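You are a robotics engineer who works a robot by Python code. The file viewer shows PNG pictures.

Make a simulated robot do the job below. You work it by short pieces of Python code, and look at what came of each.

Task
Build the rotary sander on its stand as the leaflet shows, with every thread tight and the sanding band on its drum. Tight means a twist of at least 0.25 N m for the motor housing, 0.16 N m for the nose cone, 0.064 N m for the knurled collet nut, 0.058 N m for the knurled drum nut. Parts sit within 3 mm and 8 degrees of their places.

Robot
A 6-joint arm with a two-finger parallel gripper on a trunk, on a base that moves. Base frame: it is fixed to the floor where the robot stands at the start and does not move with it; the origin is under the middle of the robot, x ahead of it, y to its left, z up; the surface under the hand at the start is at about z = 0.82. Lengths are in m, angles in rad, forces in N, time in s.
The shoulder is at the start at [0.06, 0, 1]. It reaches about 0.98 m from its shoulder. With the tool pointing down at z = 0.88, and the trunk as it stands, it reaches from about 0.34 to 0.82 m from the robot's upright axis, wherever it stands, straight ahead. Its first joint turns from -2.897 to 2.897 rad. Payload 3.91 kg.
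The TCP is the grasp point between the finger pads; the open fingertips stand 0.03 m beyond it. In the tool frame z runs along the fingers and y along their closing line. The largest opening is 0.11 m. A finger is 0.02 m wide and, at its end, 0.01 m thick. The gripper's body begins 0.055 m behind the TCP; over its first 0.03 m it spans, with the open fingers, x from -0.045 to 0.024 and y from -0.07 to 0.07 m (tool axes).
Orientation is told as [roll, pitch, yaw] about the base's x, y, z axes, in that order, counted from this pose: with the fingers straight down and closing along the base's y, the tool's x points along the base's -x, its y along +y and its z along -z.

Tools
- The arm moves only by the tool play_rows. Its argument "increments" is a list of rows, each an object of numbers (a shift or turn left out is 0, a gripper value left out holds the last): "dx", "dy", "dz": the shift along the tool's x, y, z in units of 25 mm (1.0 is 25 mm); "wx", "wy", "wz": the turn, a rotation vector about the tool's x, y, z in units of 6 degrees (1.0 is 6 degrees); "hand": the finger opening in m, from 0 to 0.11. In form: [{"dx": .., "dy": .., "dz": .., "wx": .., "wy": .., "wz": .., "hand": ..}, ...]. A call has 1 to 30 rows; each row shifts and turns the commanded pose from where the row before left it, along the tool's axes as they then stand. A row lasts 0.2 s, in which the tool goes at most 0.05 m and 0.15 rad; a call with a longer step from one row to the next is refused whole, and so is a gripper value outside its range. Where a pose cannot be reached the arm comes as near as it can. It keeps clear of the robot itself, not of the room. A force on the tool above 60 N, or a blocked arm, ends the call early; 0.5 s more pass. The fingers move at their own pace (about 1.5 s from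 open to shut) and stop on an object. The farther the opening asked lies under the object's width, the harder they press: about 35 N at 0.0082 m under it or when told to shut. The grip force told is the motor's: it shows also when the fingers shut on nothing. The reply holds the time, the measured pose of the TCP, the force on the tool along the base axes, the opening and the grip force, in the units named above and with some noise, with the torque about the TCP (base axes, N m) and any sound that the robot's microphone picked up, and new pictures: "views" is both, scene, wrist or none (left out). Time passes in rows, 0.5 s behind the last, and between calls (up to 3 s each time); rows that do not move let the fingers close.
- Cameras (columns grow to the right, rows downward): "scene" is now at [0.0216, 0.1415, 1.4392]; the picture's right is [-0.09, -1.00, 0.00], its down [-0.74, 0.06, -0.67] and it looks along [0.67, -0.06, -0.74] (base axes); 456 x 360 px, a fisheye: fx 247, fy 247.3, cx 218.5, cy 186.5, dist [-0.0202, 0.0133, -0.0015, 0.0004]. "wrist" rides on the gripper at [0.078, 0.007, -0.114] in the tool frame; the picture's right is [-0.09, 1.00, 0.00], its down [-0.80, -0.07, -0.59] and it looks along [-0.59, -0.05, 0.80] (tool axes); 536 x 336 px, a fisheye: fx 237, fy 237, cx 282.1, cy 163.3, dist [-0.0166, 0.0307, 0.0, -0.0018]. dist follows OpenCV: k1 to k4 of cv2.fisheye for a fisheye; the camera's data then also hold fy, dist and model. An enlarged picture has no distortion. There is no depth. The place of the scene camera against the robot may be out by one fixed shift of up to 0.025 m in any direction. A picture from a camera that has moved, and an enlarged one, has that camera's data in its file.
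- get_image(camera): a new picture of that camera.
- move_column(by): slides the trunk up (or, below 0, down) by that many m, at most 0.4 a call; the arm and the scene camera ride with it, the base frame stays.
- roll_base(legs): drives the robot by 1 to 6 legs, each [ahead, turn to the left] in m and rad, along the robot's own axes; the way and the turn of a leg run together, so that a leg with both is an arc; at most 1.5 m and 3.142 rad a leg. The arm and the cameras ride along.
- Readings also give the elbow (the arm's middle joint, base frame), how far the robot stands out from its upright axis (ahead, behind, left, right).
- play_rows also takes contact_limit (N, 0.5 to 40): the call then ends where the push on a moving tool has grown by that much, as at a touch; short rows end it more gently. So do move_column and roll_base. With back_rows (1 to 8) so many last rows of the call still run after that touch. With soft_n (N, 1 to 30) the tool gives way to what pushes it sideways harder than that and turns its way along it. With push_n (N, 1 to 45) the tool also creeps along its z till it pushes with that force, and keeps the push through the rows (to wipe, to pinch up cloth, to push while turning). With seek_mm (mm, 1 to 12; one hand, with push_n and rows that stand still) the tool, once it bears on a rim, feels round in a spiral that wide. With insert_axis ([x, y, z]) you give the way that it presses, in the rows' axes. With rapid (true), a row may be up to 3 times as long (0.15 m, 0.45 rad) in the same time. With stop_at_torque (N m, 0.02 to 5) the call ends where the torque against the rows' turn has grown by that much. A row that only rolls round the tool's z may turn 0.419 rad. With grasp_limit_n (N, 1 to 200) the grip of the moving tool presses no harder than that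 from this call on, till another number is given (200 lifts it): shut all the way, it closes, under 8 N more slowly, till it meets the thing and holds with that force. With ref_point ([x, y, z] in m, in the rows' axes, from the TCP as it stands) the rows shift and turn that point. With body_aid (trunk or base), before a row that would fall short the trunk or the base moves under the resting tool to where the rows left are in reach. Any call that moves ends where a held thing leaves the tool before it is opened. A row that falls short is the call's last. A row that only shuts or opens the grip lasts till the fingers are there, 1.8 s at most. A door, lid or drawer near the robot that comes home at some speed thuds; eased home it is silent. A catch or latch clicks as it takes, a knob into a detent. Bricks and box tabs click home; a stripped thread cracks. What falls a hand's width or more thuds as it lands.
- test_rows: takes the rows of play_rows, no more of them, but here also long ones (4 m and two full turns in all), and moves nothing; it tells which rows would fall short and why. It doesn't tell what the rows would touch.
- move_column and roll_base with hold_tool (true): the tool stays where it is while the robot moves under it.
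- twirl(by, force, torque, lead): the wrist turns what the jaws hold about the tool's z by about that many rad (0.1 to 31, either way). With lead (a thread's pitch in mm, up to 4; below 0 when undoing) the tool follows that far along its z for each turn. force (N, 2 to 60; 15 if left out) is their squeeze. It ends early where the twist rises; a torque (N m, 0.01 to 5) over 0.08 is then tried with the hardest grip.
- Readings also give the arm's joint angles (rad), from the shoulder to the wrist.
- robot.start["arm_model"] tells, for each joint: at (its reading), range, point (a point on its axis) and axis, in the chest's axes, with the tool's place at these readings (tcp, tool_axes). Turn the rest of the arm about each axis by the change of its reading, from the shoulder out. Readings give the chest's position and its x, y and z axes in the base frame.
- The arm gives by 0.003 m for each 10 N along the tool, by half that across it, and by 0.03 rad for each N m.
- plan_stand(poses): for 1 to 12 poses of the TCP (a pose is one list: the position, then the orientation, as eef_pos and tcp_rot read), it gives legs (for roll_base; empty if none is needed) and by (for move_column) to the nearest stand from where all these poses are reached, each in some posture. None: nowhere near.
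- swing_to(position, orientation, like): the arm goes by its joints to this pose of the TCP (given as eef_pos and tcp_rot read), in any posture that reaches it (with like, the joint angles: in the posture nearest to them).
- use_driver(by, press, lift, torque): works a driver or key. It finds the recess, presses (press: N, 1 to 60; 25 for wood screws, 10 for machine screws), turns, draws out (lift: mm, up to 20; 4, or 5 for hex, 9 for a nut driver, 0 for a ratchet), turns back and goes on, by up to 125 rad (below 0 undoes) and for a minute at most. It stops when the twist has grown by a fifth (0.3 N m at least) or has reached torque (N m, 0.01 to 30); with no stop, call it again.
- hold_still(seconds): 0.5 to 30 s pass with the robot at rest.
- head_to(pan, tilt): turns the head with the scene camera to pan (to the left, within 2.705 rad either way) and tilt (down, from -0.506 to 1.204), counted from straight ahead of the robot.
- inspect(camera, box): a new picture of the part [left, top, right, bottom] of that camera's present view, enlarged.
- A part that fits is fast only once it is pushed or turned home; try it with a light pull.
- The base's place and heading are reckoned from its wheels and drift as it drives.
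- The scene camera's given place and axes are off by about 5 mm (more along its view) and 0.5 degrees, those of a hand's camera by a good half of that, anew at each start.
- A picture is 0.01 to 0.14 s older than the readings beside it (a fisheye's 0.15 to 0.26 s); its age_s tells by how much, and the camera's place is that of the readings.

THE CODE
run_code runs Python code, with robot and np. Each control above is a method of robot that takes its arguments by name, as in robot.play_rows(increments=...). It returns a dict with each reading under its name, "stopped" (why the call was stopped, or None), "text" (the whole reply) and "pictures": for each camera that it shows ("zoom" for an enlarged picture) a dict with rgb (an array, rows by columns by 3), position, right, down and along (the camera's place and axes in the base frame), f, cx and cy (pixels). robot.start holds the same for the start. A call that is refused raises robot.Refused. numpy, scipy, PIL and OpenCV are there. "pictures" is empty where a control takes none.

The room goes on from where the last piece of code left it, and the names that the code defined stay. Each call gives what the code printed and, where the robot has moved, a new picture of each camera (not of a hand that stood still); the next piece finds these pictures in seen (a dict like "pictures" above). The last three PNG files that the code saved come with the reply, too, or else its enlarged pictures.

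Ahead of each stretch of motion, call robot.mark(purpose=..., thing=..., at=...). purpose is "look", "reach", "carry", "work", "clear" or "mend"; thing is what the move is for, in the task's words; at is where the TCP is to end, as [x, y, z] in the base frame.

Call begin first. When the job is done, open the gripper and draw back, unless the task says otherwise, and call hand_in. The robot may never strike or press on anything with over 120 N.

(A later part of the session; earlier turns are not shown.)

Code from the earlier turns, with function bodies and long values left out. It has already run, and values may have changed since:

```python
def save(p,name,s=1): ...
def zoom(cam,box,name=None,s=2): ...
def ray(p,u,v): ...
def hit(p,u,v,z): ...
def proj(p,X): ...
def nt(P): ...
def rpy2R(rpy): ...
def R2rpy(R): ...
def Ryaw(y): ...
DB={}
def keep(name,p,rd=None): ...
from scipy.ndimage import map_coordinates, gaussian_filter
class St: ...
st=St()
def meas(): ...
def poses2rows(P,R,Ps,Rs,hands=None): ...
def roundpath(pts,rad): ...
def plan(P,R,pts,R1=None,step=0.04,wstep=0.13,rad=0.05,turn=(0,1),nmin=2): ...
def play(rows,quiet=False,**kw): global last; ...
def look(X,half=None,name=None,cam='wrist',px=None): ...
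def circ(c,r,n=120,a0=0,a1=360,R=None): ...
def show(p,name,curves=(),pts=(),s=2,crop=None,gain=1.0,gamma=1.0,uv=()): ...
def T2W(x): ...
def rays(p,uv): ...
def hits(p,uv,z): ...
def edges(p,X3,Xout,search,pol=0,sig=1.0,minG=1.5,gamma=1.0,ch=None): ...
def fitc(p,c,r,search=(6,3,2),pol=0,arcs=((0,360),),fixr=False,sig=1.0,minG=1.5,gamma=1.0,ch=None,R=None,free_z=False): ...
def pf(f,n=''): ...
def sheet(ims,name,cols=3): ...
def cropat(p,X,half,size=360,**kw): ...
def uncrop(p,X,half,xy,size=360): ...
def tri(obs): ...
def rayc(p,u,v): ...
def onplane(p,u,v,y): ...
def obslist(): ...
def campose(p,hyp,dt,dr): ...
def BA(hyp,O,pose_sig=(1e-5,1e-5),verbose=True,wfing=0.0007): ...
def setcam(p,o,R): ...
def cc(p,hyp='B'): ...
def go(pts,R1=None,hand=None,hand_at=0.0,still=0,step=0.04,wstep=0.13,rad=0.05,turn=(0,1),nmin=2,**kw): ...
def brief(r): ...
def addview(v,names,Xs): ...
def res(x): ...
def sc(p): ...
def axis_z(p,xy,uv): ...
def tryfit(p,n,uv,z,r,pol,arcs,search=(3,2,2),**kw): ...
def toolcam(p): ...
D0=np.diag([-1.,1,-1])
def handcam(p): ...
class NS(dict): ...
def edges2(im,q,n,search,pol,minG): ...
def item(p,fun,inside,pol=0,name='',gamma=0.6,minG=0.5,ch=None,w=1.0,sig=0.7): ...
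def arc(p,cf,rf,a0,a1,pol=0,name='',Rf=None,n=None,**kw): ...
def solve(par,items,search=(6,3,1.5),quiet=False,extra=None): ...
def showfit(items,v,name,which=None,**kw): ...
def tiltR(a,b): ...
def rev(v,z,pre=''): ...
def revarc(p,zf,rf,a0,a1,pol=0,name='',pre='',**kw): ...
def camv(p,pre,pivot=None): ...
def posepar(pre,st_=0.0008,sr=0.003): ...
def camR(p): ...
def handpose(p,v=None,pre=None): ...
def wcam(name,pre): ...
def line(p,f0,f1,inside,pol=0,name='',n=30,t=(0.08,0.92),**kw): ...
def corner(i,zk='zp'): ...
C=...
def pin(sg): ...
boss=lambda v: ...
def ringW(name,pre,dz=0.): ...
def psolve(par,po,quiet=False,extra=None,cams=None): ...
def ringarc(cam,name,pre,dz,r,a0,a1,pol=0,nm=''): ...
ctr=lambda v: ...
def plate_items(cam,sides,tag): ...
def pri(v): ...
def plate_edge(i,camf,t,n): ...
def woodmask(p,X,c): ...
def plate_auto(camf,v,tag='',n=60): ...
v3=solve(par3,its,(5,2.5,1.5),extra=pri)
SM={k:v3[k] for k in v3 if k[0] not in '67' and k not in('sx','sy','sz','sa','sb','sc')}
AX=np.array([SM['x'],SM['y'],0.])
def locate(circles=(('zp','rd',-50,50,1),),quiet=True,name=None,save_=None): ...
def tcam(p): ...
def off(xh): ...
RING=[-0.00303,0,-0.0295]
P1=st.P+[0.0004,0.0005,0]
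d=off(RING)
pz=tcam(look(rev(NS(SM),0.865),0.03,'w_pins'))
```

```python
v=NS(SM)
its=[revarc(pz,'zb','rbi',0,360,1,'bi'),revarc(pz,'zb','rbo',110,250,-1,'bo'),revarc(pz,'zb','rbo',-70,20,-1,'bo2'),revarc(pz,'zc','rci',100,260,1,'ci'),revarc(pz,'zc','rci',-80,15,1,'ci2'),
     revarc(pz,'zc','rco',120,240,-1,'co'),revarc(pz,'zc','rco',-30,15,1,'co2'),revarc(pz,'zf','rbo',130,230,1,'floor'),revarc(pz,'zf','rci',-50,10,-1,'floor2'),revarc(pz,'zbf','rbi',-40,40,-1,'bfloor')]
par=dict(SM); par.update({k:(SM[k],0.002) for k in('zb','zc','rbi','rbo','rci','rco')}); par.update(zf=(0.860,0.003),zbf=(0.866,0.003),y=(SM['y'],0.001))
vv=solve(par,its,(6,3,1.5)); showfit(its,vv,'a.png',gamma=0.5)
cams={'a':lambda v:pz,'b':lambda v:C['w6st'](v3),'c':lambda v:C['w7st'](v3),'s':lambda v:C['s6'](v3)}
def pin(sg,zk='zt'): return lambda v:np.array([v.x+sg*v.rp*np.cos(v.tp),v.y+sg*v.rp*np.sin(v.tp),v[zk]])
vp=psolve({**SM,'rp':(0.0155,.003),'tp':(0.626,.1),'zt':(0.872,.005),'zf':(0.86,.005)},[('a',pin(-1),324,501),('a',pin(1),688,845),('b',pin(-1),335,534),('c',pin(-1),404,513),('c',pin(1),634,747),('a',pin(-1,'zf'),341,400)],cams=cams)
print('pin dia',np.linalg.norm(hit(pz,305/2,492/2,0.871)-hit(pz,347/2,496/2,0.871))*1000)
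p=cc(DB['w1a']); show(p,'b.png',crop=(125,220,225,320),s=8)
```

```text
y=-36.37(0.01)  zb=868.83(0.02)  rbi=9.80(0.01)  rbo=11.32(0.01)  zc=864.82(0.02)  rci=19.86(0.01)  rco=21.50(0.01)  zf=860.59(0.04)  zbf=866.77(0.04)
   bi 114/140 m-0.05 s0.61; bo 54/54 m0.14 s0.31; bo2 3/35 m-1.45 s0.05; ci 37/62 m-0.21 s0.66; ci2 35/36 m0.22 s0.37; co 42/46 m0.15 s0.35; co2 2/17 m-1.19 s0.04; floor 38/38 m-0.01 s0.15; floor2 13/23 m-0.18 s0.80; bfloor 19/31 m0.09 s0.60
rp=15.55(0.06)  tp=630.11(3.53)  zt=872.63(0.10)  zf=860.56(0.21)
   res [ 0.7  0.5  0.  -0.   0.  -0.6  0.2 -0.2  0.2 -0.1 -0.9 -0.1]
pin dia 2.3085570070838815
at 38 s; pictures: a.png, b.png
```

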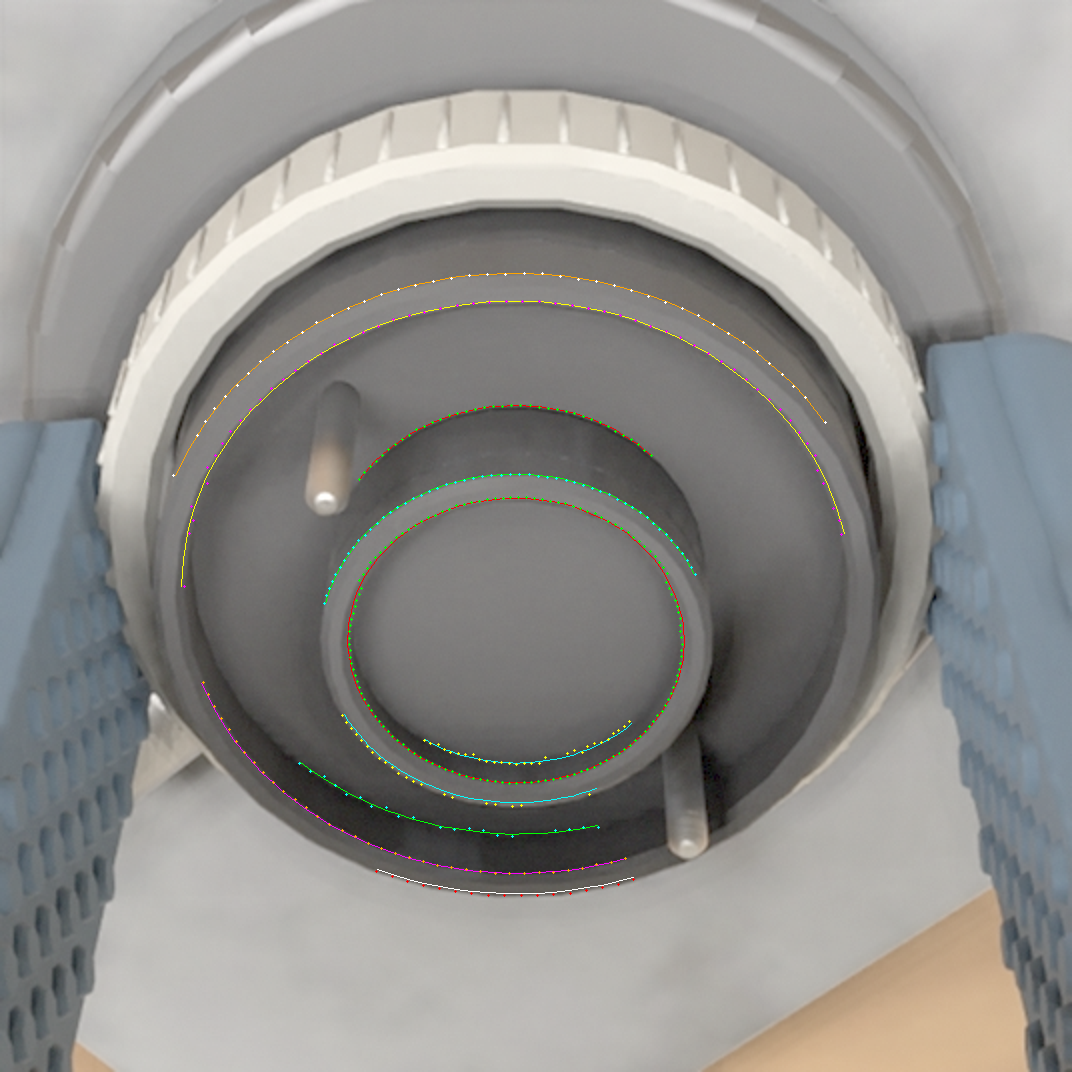

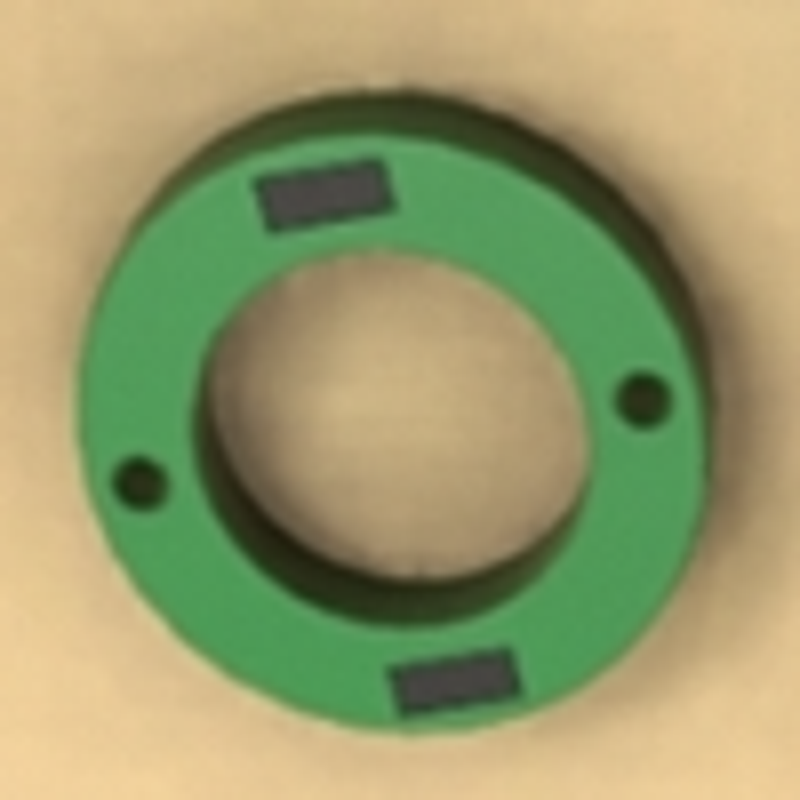

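```python
SM.update(rp=0.01555,tp=0.628,zt=0.8726,zf=0.8606,zbf=0.8668)
p=cc(DB['w1a']); h1=hit(p,284/2,556/2,0.836);h2=hit(p,411/2,535/2,0.836); g0=(h1+h2)/2; print(g0,np.degrees(np.arctan2(*(h2-h1)[1::-1])),np.linalg.norm(h2-h1))
def flyhand(pts,R1,hands,**kw):
    """like go, with the opening changed on the way: hands = [(share of the way, opening)]"""
    pts=np.atleast_2d(np.array(pts,float)); kw2={k:kw.pop(k) for k in list(kw) if k in('step','wstep','rad','turn')}; still=kw.pop('still',0)
    Ps,Rs,u=plan(st.P,st.R,pts,R1,**kw2); hs=[]
    for x in u:
        h=[b for a,b in hands if x>=a]; hs.append(h[-1] if h else None)
    rows=poses2rows(st.P,st.R,Ps,Rs,hs)+[{'dx':0.0}]*still
    for i in range(0,len(rows),30):
        r=play(rows[i:i+30],**kw)
        if r['stopped']: st.P,st.R=meas(); print('STOPPED'); return r
    st.P,st.R=Ps[-1].copy(),Rs[-1]; Pm,Rm=meas(); print('  rows',len(rows),'meas-cmd',np.round((Pm-st.P)*1000,2)); return r
robot.mark(purpose='clear',thing='the speed ring',at=[0.857,-0.036,0.95])
r=play([{'hand':0.062}])
robot.mark(purpose='reach',thing='the green board',at=[g0[0],g0[1],0.92])
r=flyhand([[st.P[0],st.P[1],1.025],[g0[0],g0[1],1.025],[g0[0],g0[1],0.92]],Ryaw(np.radians(75)),[(0.3,0.052)],rad=0.09,turn=(0.15,0.85),still=1)
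p=cc(look(g0,0.03,'w_board')); show(p,'a.png',pts=[g0])
```

```text
[0.4836 0.2583 0.836 ] 114.06278681901654 0.0316485643889651
t=38.2 P=[0.8579, -0.0364, 0.8806] rot=[0.001, 0.0, -0.002] F=[0.3, -0.2, 0.2] T=[0.0, -0.01, 0.0] gap=0.0627 grip=0.1 meanF=[0.2, 0.14, 0.41]
t=42.6 P=[0.4854, 0.2572, 0.9179] rot=[0.0, -0.002, 1.312] F=[-0.5, -0.4, -0.2] T=[0.01, 0.0, -0.01] gap=0.0522 grip=0.1
  rows 21 meas-cmd [ 1.78 -1.08 -2.1 ]
at 43 s; pictures: scene, wrist, a.png
```

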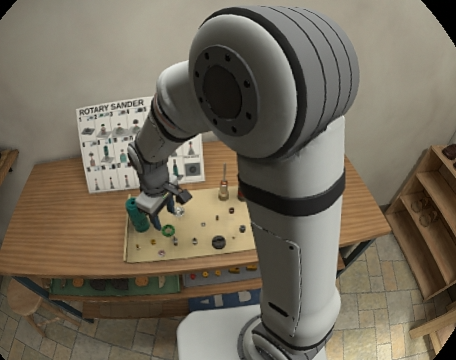

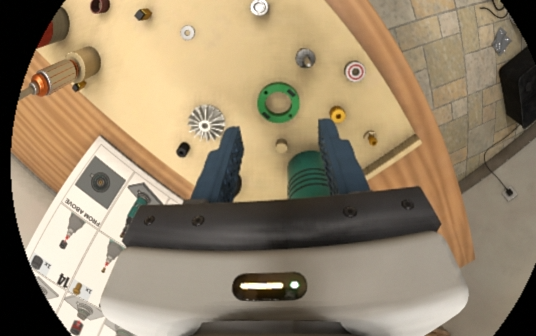

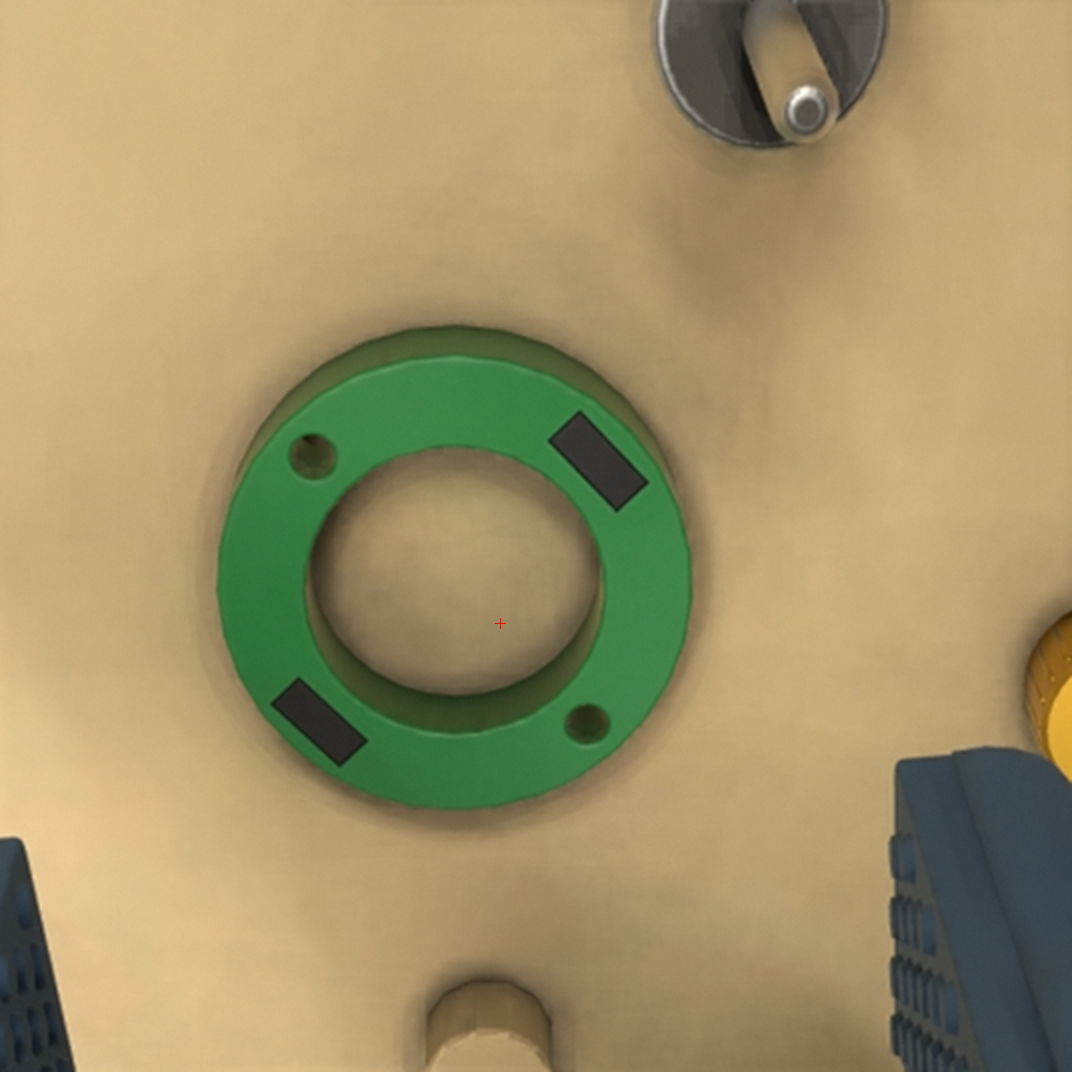

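```python
def holec(sg,pre='',zk='h'):
    return lambda v:rev(v,v[zk],pre)+tiltR(v.get(pre+'a',0),v.get(pre+'b',0))@np.array([sg*v.rh*np.cos(v.t),sg*v.rh*np.sin(v.t),0])
GR=[-1,1.5,-0.5]
def board_items(p,az,outer=((0,360),),bot=True):
    its=[revarc(p,'h','ro',a,b,0,'top_o',gamma=1) for a,b in outer]+[revarc(p,'h','ri',0,360,0,'top_i',gamma=1)]
    if bot: its+=[revarc(p,0,'ro',az-50,az+50,0,'bot_o',gamma=1),revarc(p,0,'ri',az+130,az+230,0,'bot_i',gamma=1)]
    its+=[arc(p,holec(s),lambda v:v.rhh,0,360,1,'hole',n=30,gamma=1) for s in(-1,1)]
    return its
c=hit(p,454/2,586/2,0.836)
its=board_items(p,255)
vb=solve(dict(x=(c[0],.003),y=(c[1],.003),z=(0.828,0.002),h=(0.008,.003),ro=(0.0193,.002),ri=(0.012,.002),rh=0.01555,rhh=(0.0017,.001),t=(np.radians(114),.1)),its,(5,3,1.5))
showfit(its,vb,'a.png')
ims=[]
for n,X,hf in (('bearing1',[0.413,0.25,0.833],0.02),('drumnut',[0.44,0.286,0.835],0.02),('collet',[0.41,0.324,0.835],0.02),('mandrel',[0.452,0.222,0.85],0.025),('spindle',[0.472,0.171,0.84],0.02),('brush2',[0.668,0.137,0.84],0.04)):
    q=cc(look(X,hf,'w20'+n)); ims.append(show(q,None,s=1,pts=[X],gamma=0.8))
sheet(ims,'b.png')
show(keep('s20',zoom('scene',[120,160,200,240])),'c.png')
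```

```text
x=486.35(0.04)  y=255.04(0.10)  z=827.61(0.27)  h=7.69(0.05)  ro=18.91(0.03)  ri=11.93(0.02)  rhh=1.85(0.01)  t=1994.77(1.26)
   top_o 134/140 m0.06 s0.51; top_i 135/140 m0.00 s0.42; bot_o 38/38 m-0.06 s0.23; bot_i 38/38 m-0.03 s0.13; hole 30/30 m-0.08 s0.26; hole 30/30 m0.09 s0.31
at 43 s; pictures: a.png, b.png, c.png
```

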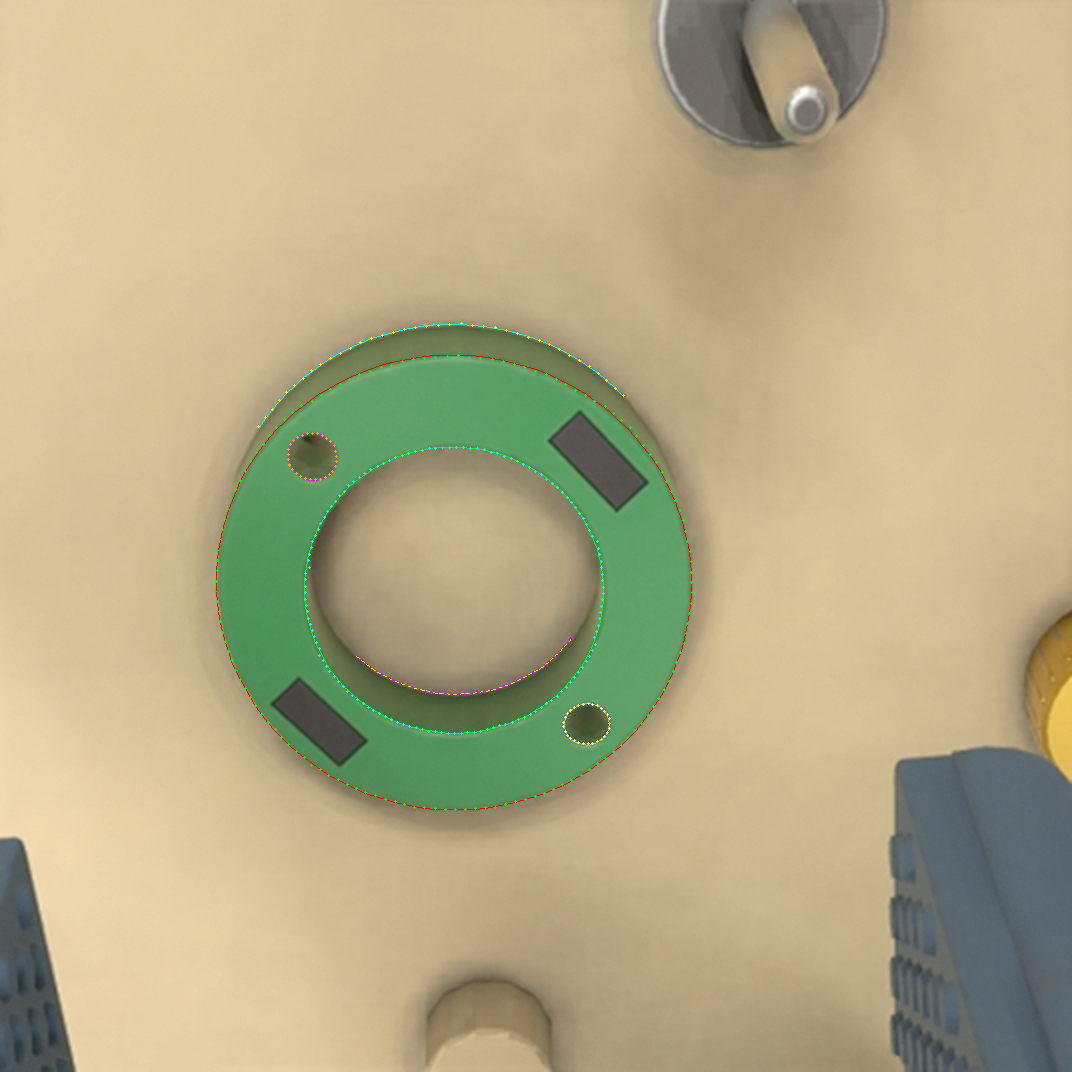

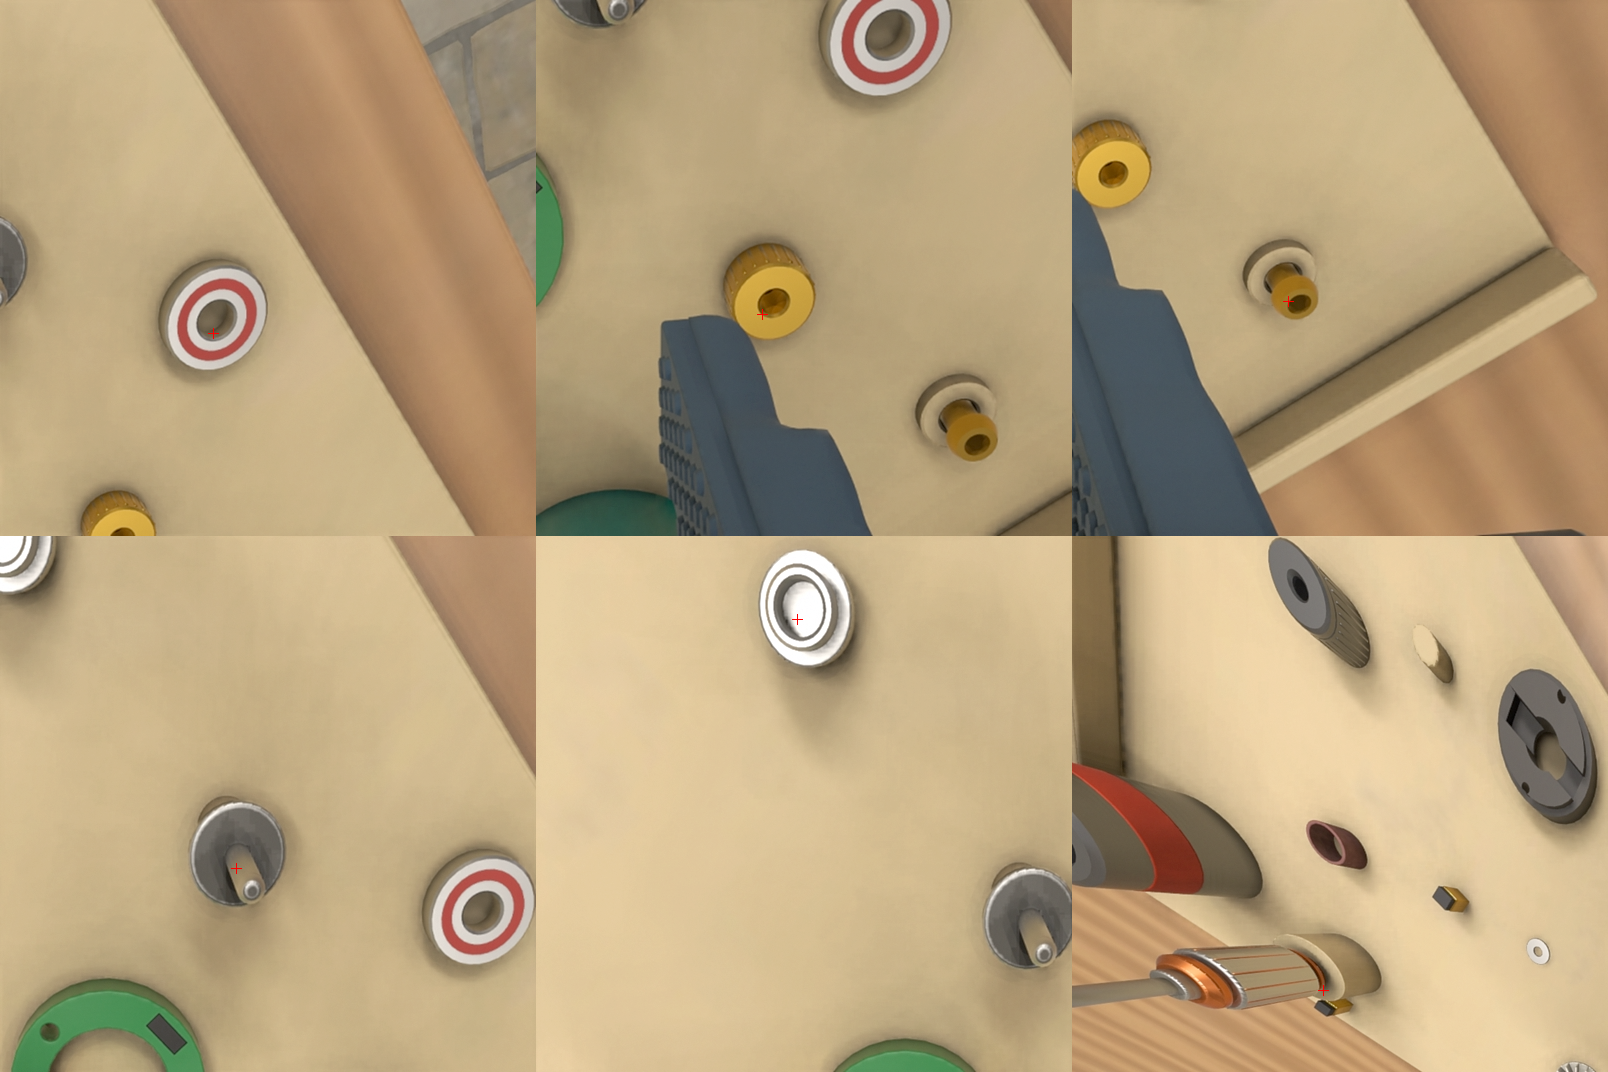

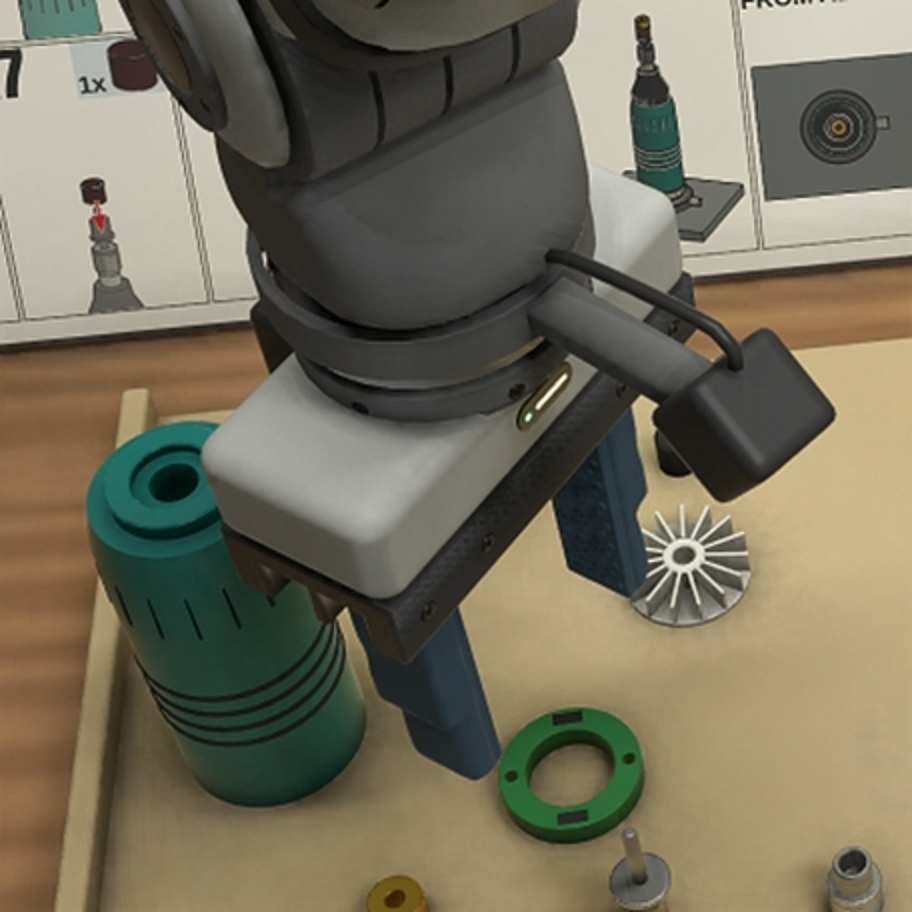

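```python
BOARD=dict(h=vb.h,ro=vb.ro,ri=vb.ri,rh=0.01555,rhh=vb.rhh)
Pm,_=meas(); tgt=np.array([vb.x,vb.y,vb.z+0.034]); cmd=tgt-(Pm-st.P)*0.7
robot.mark(purpose='reach',thing='the green board',at=list(tgt))
r=go([[cmd[0],cmd[1],0.90],cmd],step=0.018,rad=0.01,still=1)
ph=handcam(look(T2W([0,0,0.028]),0.03,'tmp'))
th=np.radians(114.3-75)
its=board_items(ph,180)
vh=solve(dict(BOARD,x=(0.,.003),y=(0.,.003),z=(-0.034,0.002),t=(th,.1)),its,(14,6,3,1.5)); showfit(its,vh,'a.png')
```

```text
t=44.5 P=[0.4859, 0.2543, 0.8626] rot=[0.0, -0.002, 1.312] F=[-0.1, -0.6, 1.0] T=[0.03, 0.03, -0.03] gap=0.0522 grip=0.0
  rows 7 meas-cmd mm [ 0.79 -1.5  -0.48] mrad [ 1.9 -0.5  3. ]
x=0.13(0.06)  y=0.09(0.02)  z=-34.11(0.11)  t=765.05(2.31)
   top_o 57/140 m-0.26 s0.71; top_i 45/140 m0.43 s0.74; bot_o 13/38 m-0.45 s0.77; bot_i 10/38 m-0.44 s0.83; hole 7/30 m-0.09 s0.76; hole 2/30 m-0.59 s0.47
at 44 s; pictures: scene, wrist, a.png
```

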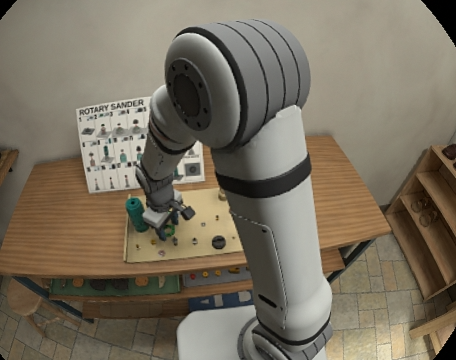

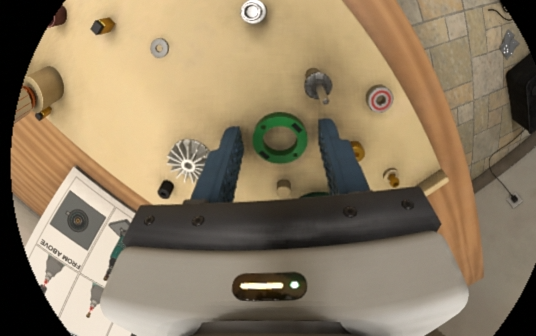

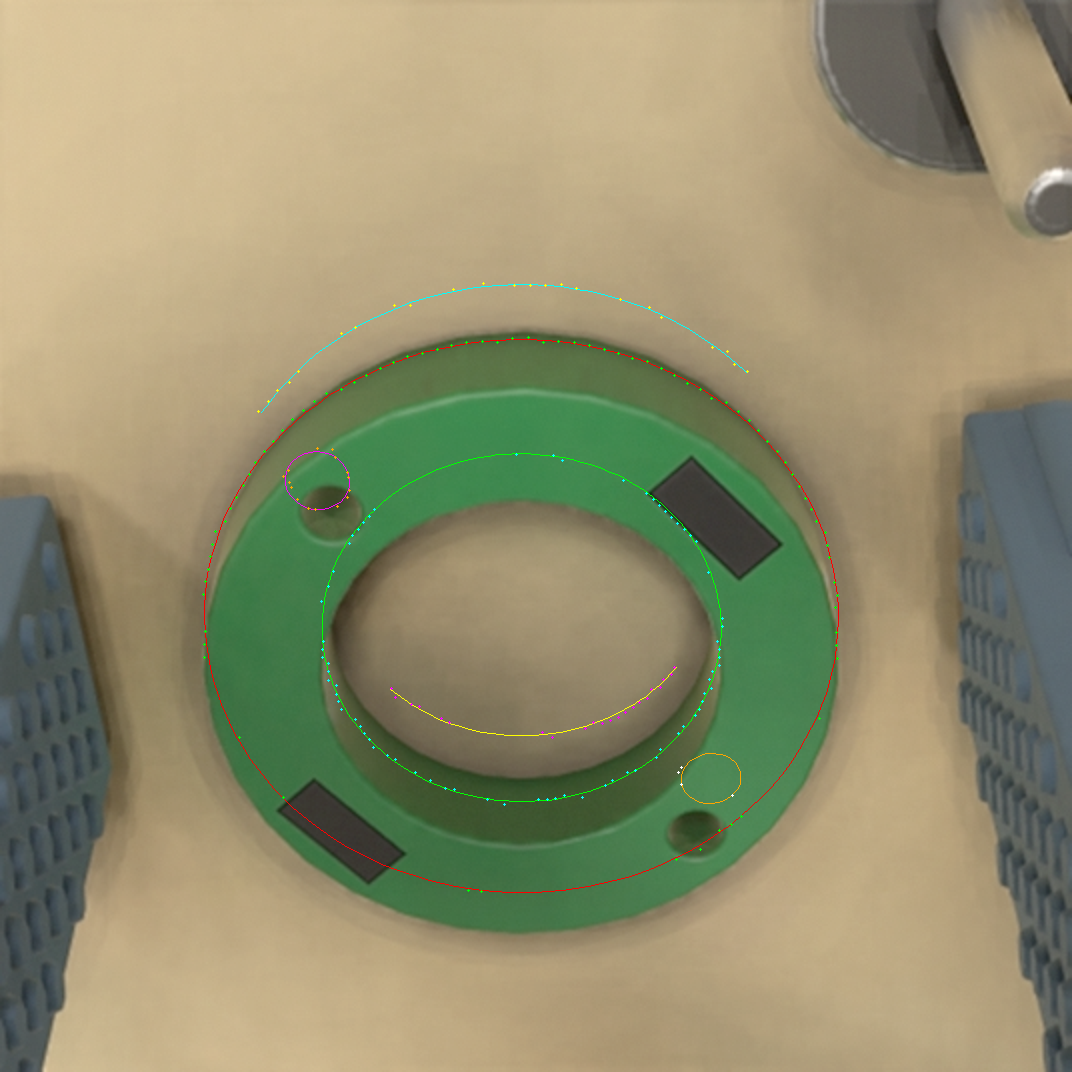

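```python
def coarse(par,its,keys=('x','y'),rng=0.005,stp=0.0003):
    v0={k:(a[0] if isinstance(a,tuple) else a) for k,a in par.items()}; G={}
    cam=lambda it,v: it.p(v) if callable(it.p) else it.p
    for it in its:
        p=cam(it,NS(v0))
        if id(p['rgb']) not in G:
            im=(p['rgb']/255.)**0.6*255; gx=gaussian_filter(im,(1.5,1.5,0),order=(0,1,0)); gy=gaussian_filter(im,(1.5,1.5,0),order=(1,0,0)); G[id(p['rgb'])]=(gx,gy)
    best=(-1,None); g=np.arange(-rng,rng+1e-9,stp)
    for a in g:
        for b in g:
            v=NS(v0); v[keys[0]]+=a; v[keys[1]]+=b; s=0
            for it in its:
                p=cam(it,v); q=proj(p,it.fun(v)); tg=np.gradient(q,axis=0); tg/=np.linalg.norm(tg,axis=1)[:,None]+1e-12
                gx,gy=G[id(p['rgb'])]; i=np.clip(np.round(q[:,1]).astype(int),0,gx.shape[0]-1); j=np.clip(np.round(q[:,0]).astype(int),0,gx.shape[1]-1)
                m=np.sqrt(((-tg[:,1:2]*gx[i,j]+tg[:,0:1]*gy[i,j])**2).mean(1)); s+=np.sqrt(np.minimum(m,8)).sum()
            if s>best[0]: best=(s,(a,b))
    par=dict(par)
    for k,a in zip(keys,best[1]): par[k]=(par[k][0]+a,par[k][1])
    return par
vh=solve(coarse(dict(BOARD,x=(0.,.003),y=(0.,.003),z=(-0.034,0.002),t=(th,.1)),its),its,(5,3,1.5)); showfit(its,vh,'a.png')
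```

```text
x=2.45(0.03)  y=-0.16(0.01)  z=-32.85(0.05)  t=684.65(1.39)
   top_o 127/140 m0.21 s0.54; top_i 137/140 m-0.13 s0.43; bot_o 37/38 m-0.06 s0.31; bot_i 38/38 m-0.29 s0.18; hole 30/30 m0.28 s0.34; hole 28/30 m0.36 s0.42
at 44 s; pictures: a.png
```

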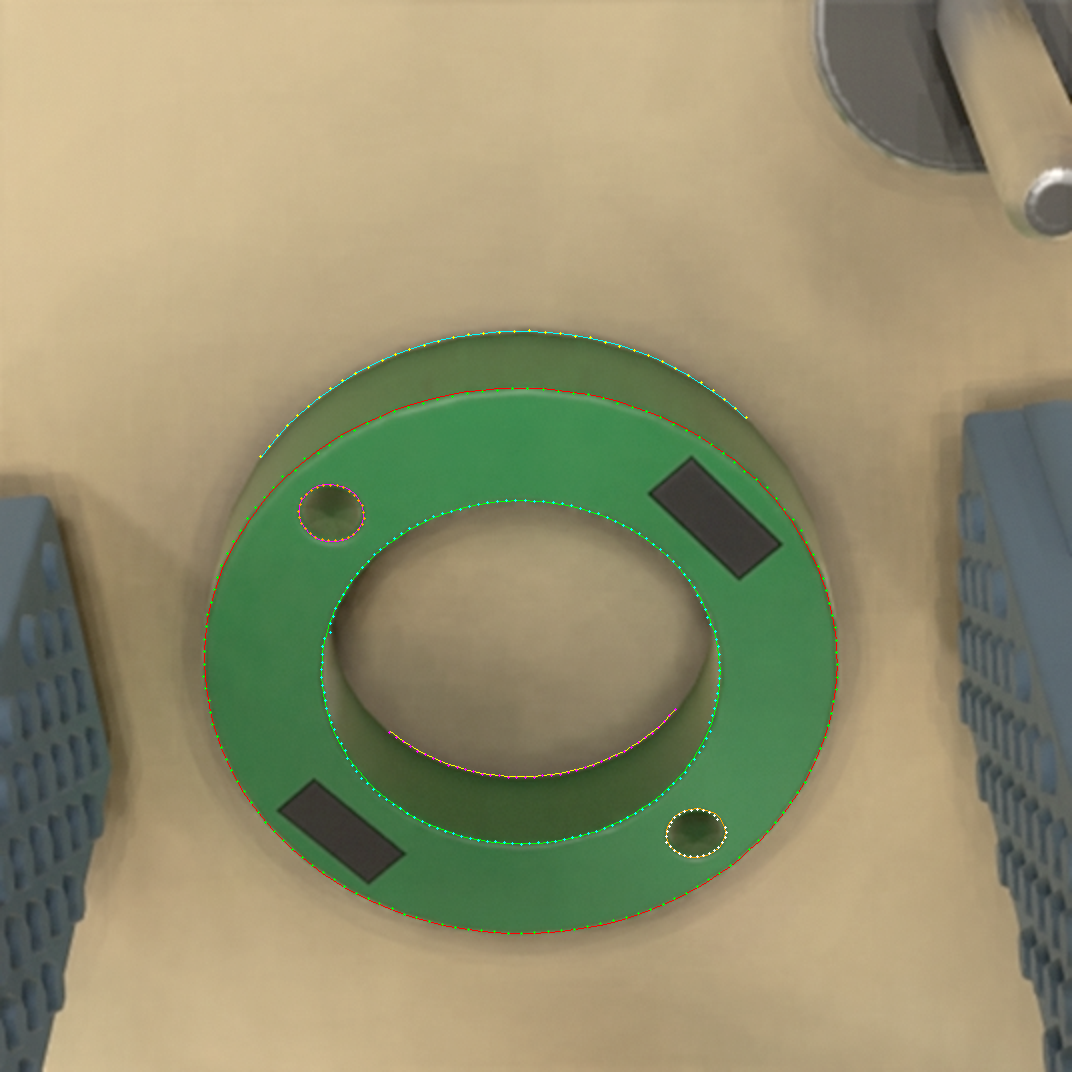

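```python
fw=np.array([np.cos(np.radians(75)),np.sin(np.radians(75)),0])
r=go([st.P+[0,0,0.001]+fw*0.001],hand=0.045)
r=play([{'hand':0.028},{'dx':0.}],grasp_limit_n=15)
def fit_board_hand(v0,name='a.png'):
    ph=handcam(look(T2W([0,0,0.028]),0.03,'h_board')); its=board_items(ph,180,outer=((110,250),(-70,70)))
    par=coarse(dict(BOARD,x=(v0.x,.003),y=(v0.y,.003),z=(v0.z,0.002),t=(v0.t,.1),a=(0.,0.02),b=(0.,0.02)),its,rng=0.003)
    v=solve(par,its,(5,3,1.5)); showfit(its,v,name); return v
vh=fit_board_hand(vh)
```

```text
t=45.4 P=[0.4852, 0.2562, 0.863] rot=[0.0, -0.002, 1.312] F=[0.7, -0.2, 0.0] T=[0.01, 0.01, 0.01] gap=0.0449 grip=0.1
  rows 2 meas-cmd mm [-0.17 -0.57 -1.08] mrad [ 1.9 -0.5  3. ]
t=46.9 P=[0.4847, 0.2557, 0.8627] rot=[0.0, -0.002, 1.312] F=[-0.6, -0.1, 0.3] T=[0.04, -0.01, 0.03] gap=0.0372 grip=13.9 meanF=[-0.15, 0.01, 0.41]
x=0.90(0.05)  y=0.05(0.01)  z=-33.58(0.07)  t=683.76(1.61)  a=0.05(1.66)  b=-0.47(1.34)
   top_o 39/54 m0.38 s0.79; top_o 54/54 m0.27 s0.27; top_i 134/140 m-0.09 s0.43; bot_o 37/38 m-0.03 s0.31; bot_i 38/38 m-0.19 s0.15; hole 30/30 m0.29 s0.40; hole 30/30 m0.46 s0.47
at 47 s; pictures: scene, wrist, a.png
```

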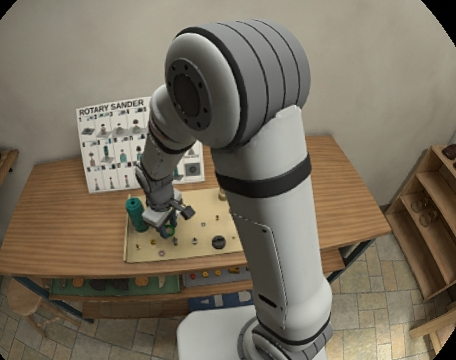

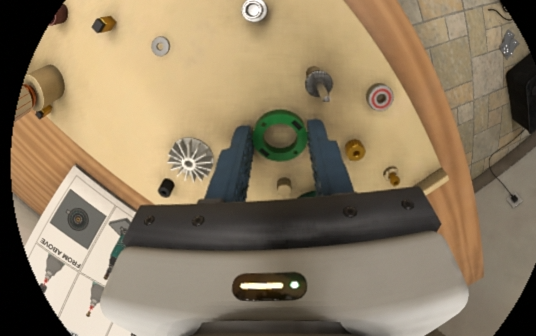

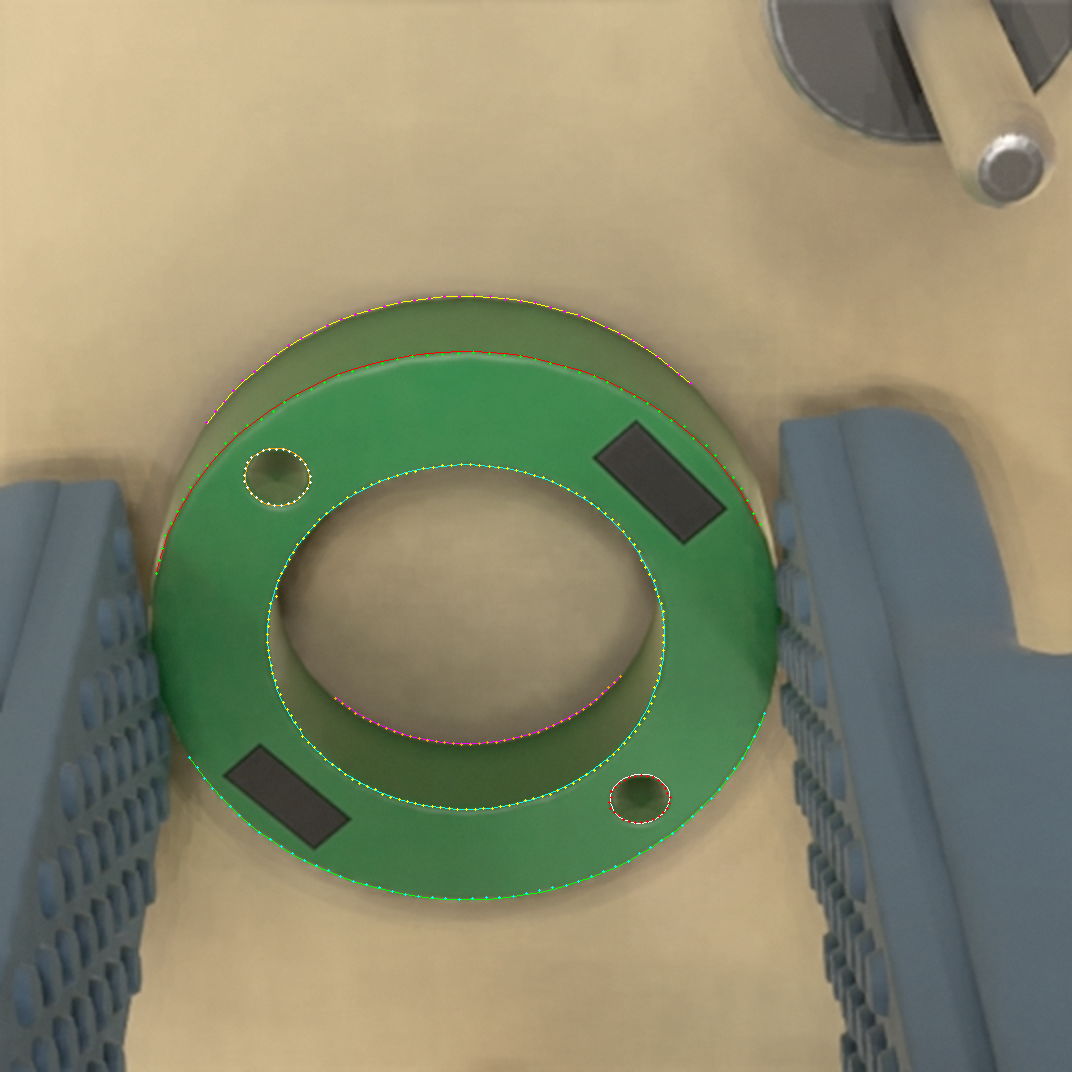

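```python
OFFS=np.array([0.0012,-0.0009,-0.0016])
def cmd_for(xh,zpart,yaw):
    R=Ryaw(yaw)@D0; return np.array([AX[0],AX[1],zpart])-R@np.array(xh)-OFFS
yaw=0.628-vh.t+0.001; XH=[vh.x,vh.y,vh.z]; cmd=cmd_for(XH,0.8770,yaw)
robot.mark(purpose='carry',thing='the green board',at=list(cmd_for(XH,0.8606,yaw)))
r=go([[st.P[0],st.P[1],1.03],[cmd[0],cmd[1],1.03],cmd],Ryaw(yaw),rad=0.09,turn=(0.22,0.8),still=2)
vh=fit_board_hand(vh); XH=[vh.x,vh.y,vh.z]
locate(); d=off(XH); print('angle',vh.t+np.arctan2(st.tR[1,0],st.tR[0,0]))
p=tcam(look(rev(NS(SM),0.875),0.035,'tmp')); show(p,'b.png',gamma=0.7)
```

```text
t=52.0 P=[0.8556, -0.0372, 0.9107] rot=[-0.004, -0.002, -0.053] F=[0.4, 0.7, -0.1] T=[0.0, 0.02, -0.01] gap=0.0372 grip=13.8 meanF=[-0.04, -0.44, -0.21]
  rows 24 meas-cmd mm [ 1.9  -1.72 -1.48] mrad [-4.1 -1.8  1.8]
x=0.85(0.05)  y=-0.02(0.01)  z=-33.63(0.08)  t=679.66(2.46)  a=0.55(1.64)  b=5.86(1.41)
   top_o 45/54 m0.17 s0.59; top_o 54/54 m0.30 s0.21; top_i 136/140 m-0.25 s0.37; bot_o 38/38 m0.00 s0.29; bot_i 38/38 m-0.22 s0.26; hole 29/30 m0.63 s0.24; hole 23/30 m0.69 s0.23
true [854.83 -37.37 910.42] -cmd [ 1.13 -1.89 -1.77] [-1.6 -5.   1.9] -meas [-0.77 -0.17 -0.28] [ 2.5 -3.2  0.2] -A [-0.55 -1.05 -0.78] [ 2.3 -4.2  3.3] n 234
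  part - axis: 0.04 -1.10  z 876.79
angle 0.6268297433472244
at 52 s; pictures: scene, wrist, a.png, b.png
```

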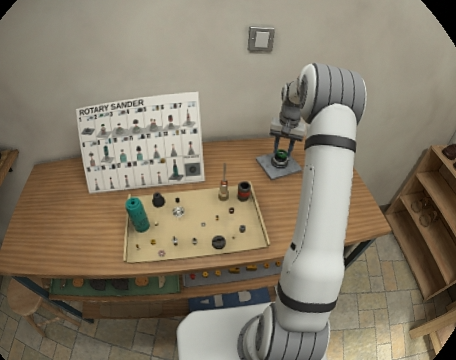

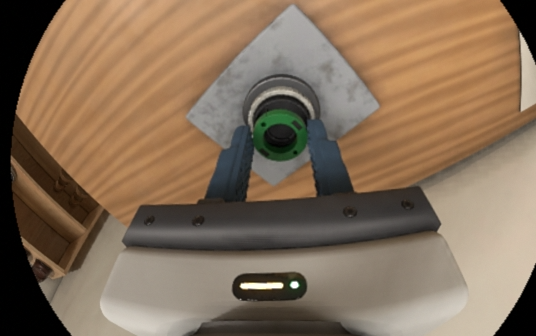

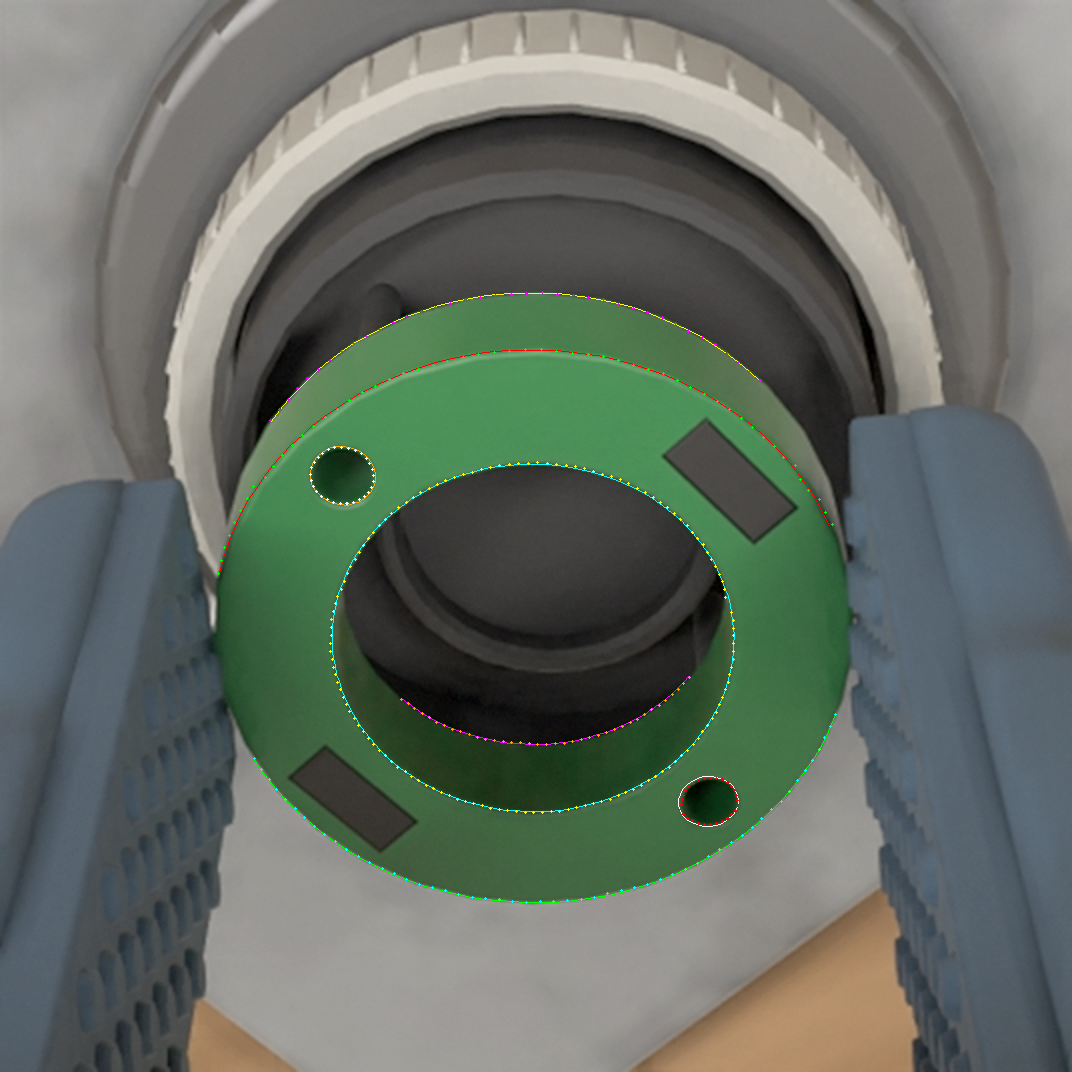

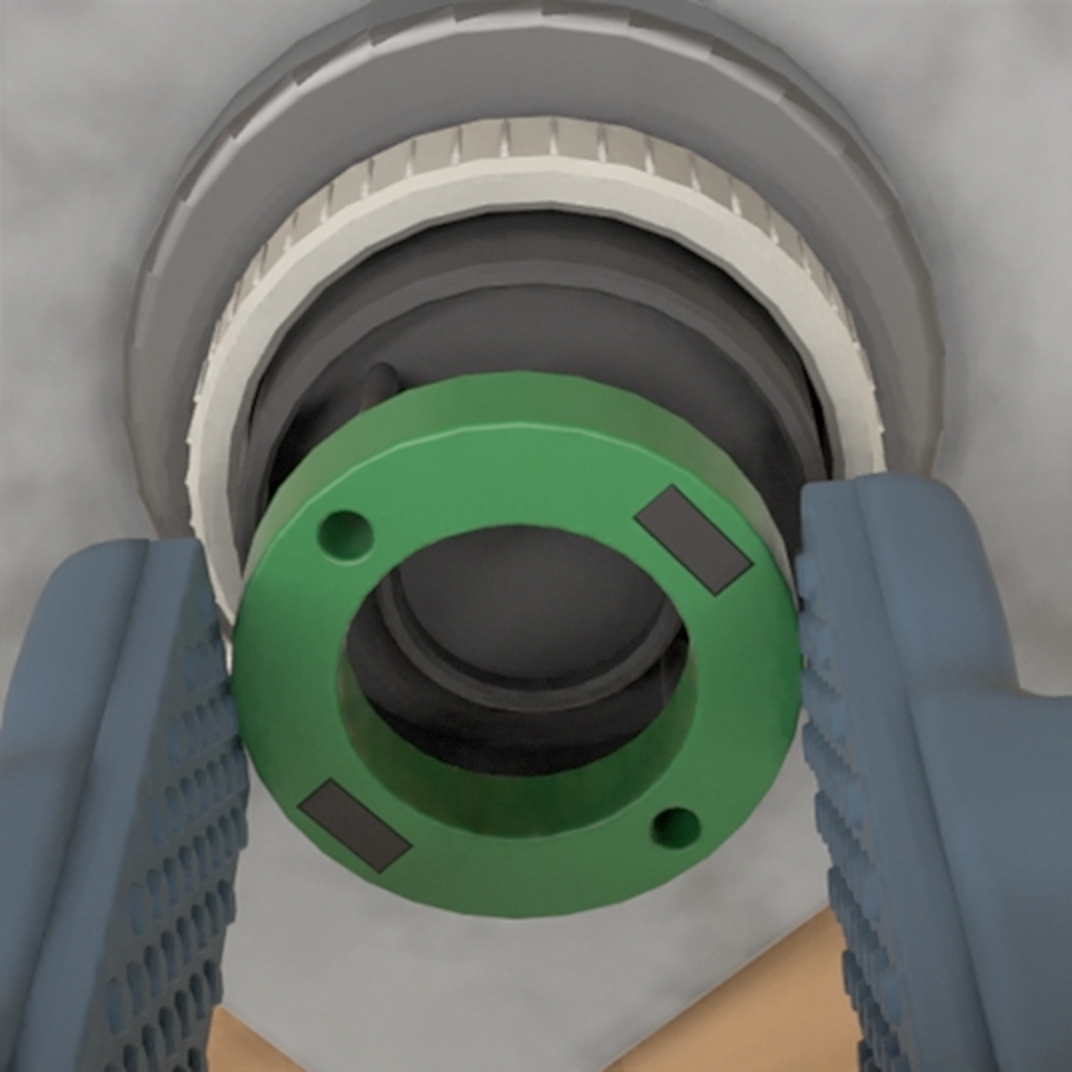

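```python
def nudge(dx,dy,dz,step=0.001,still=1,**kw):
    P1=st.P+[dx,dy,0]
    return go([P1+[0,0,dz*0.35],P1+[0,0,dz]],step=step,rad=0.0005,still=still,**kw)
r=nudge(0,0.0007,-0.003)
locate(); d=off(XH)
```

```text
t=53.4 P=[0.8541, -0.037, 0.9077] rot=[-0.004, -0.002, -0.053] F=[0.5, -0.6, -0.8] T=[0.01, 0.03, 0.01] gap=0.0372 grip=13.5
  rows 7 meas-cmd mm [ 0.4  -2.22 -1.48] mrad [-4.1 -1.8  1.8]
true [855.64 -35.8  907.68] -cmd [ 1.94 -1.02 -1.51] [-1.4 -5.   1.9] -meas [ 1.54  1.2  -0.02] [ 2.7 -3.3  0.1] -A [ 0.28  0.75 -0.11] [ 2.6 -4.5  2.4] n 235
  part - axis: 0.85 0.47  z 874.05
at 53 s; pictures: scene, wrist, 216_zoom.png
```

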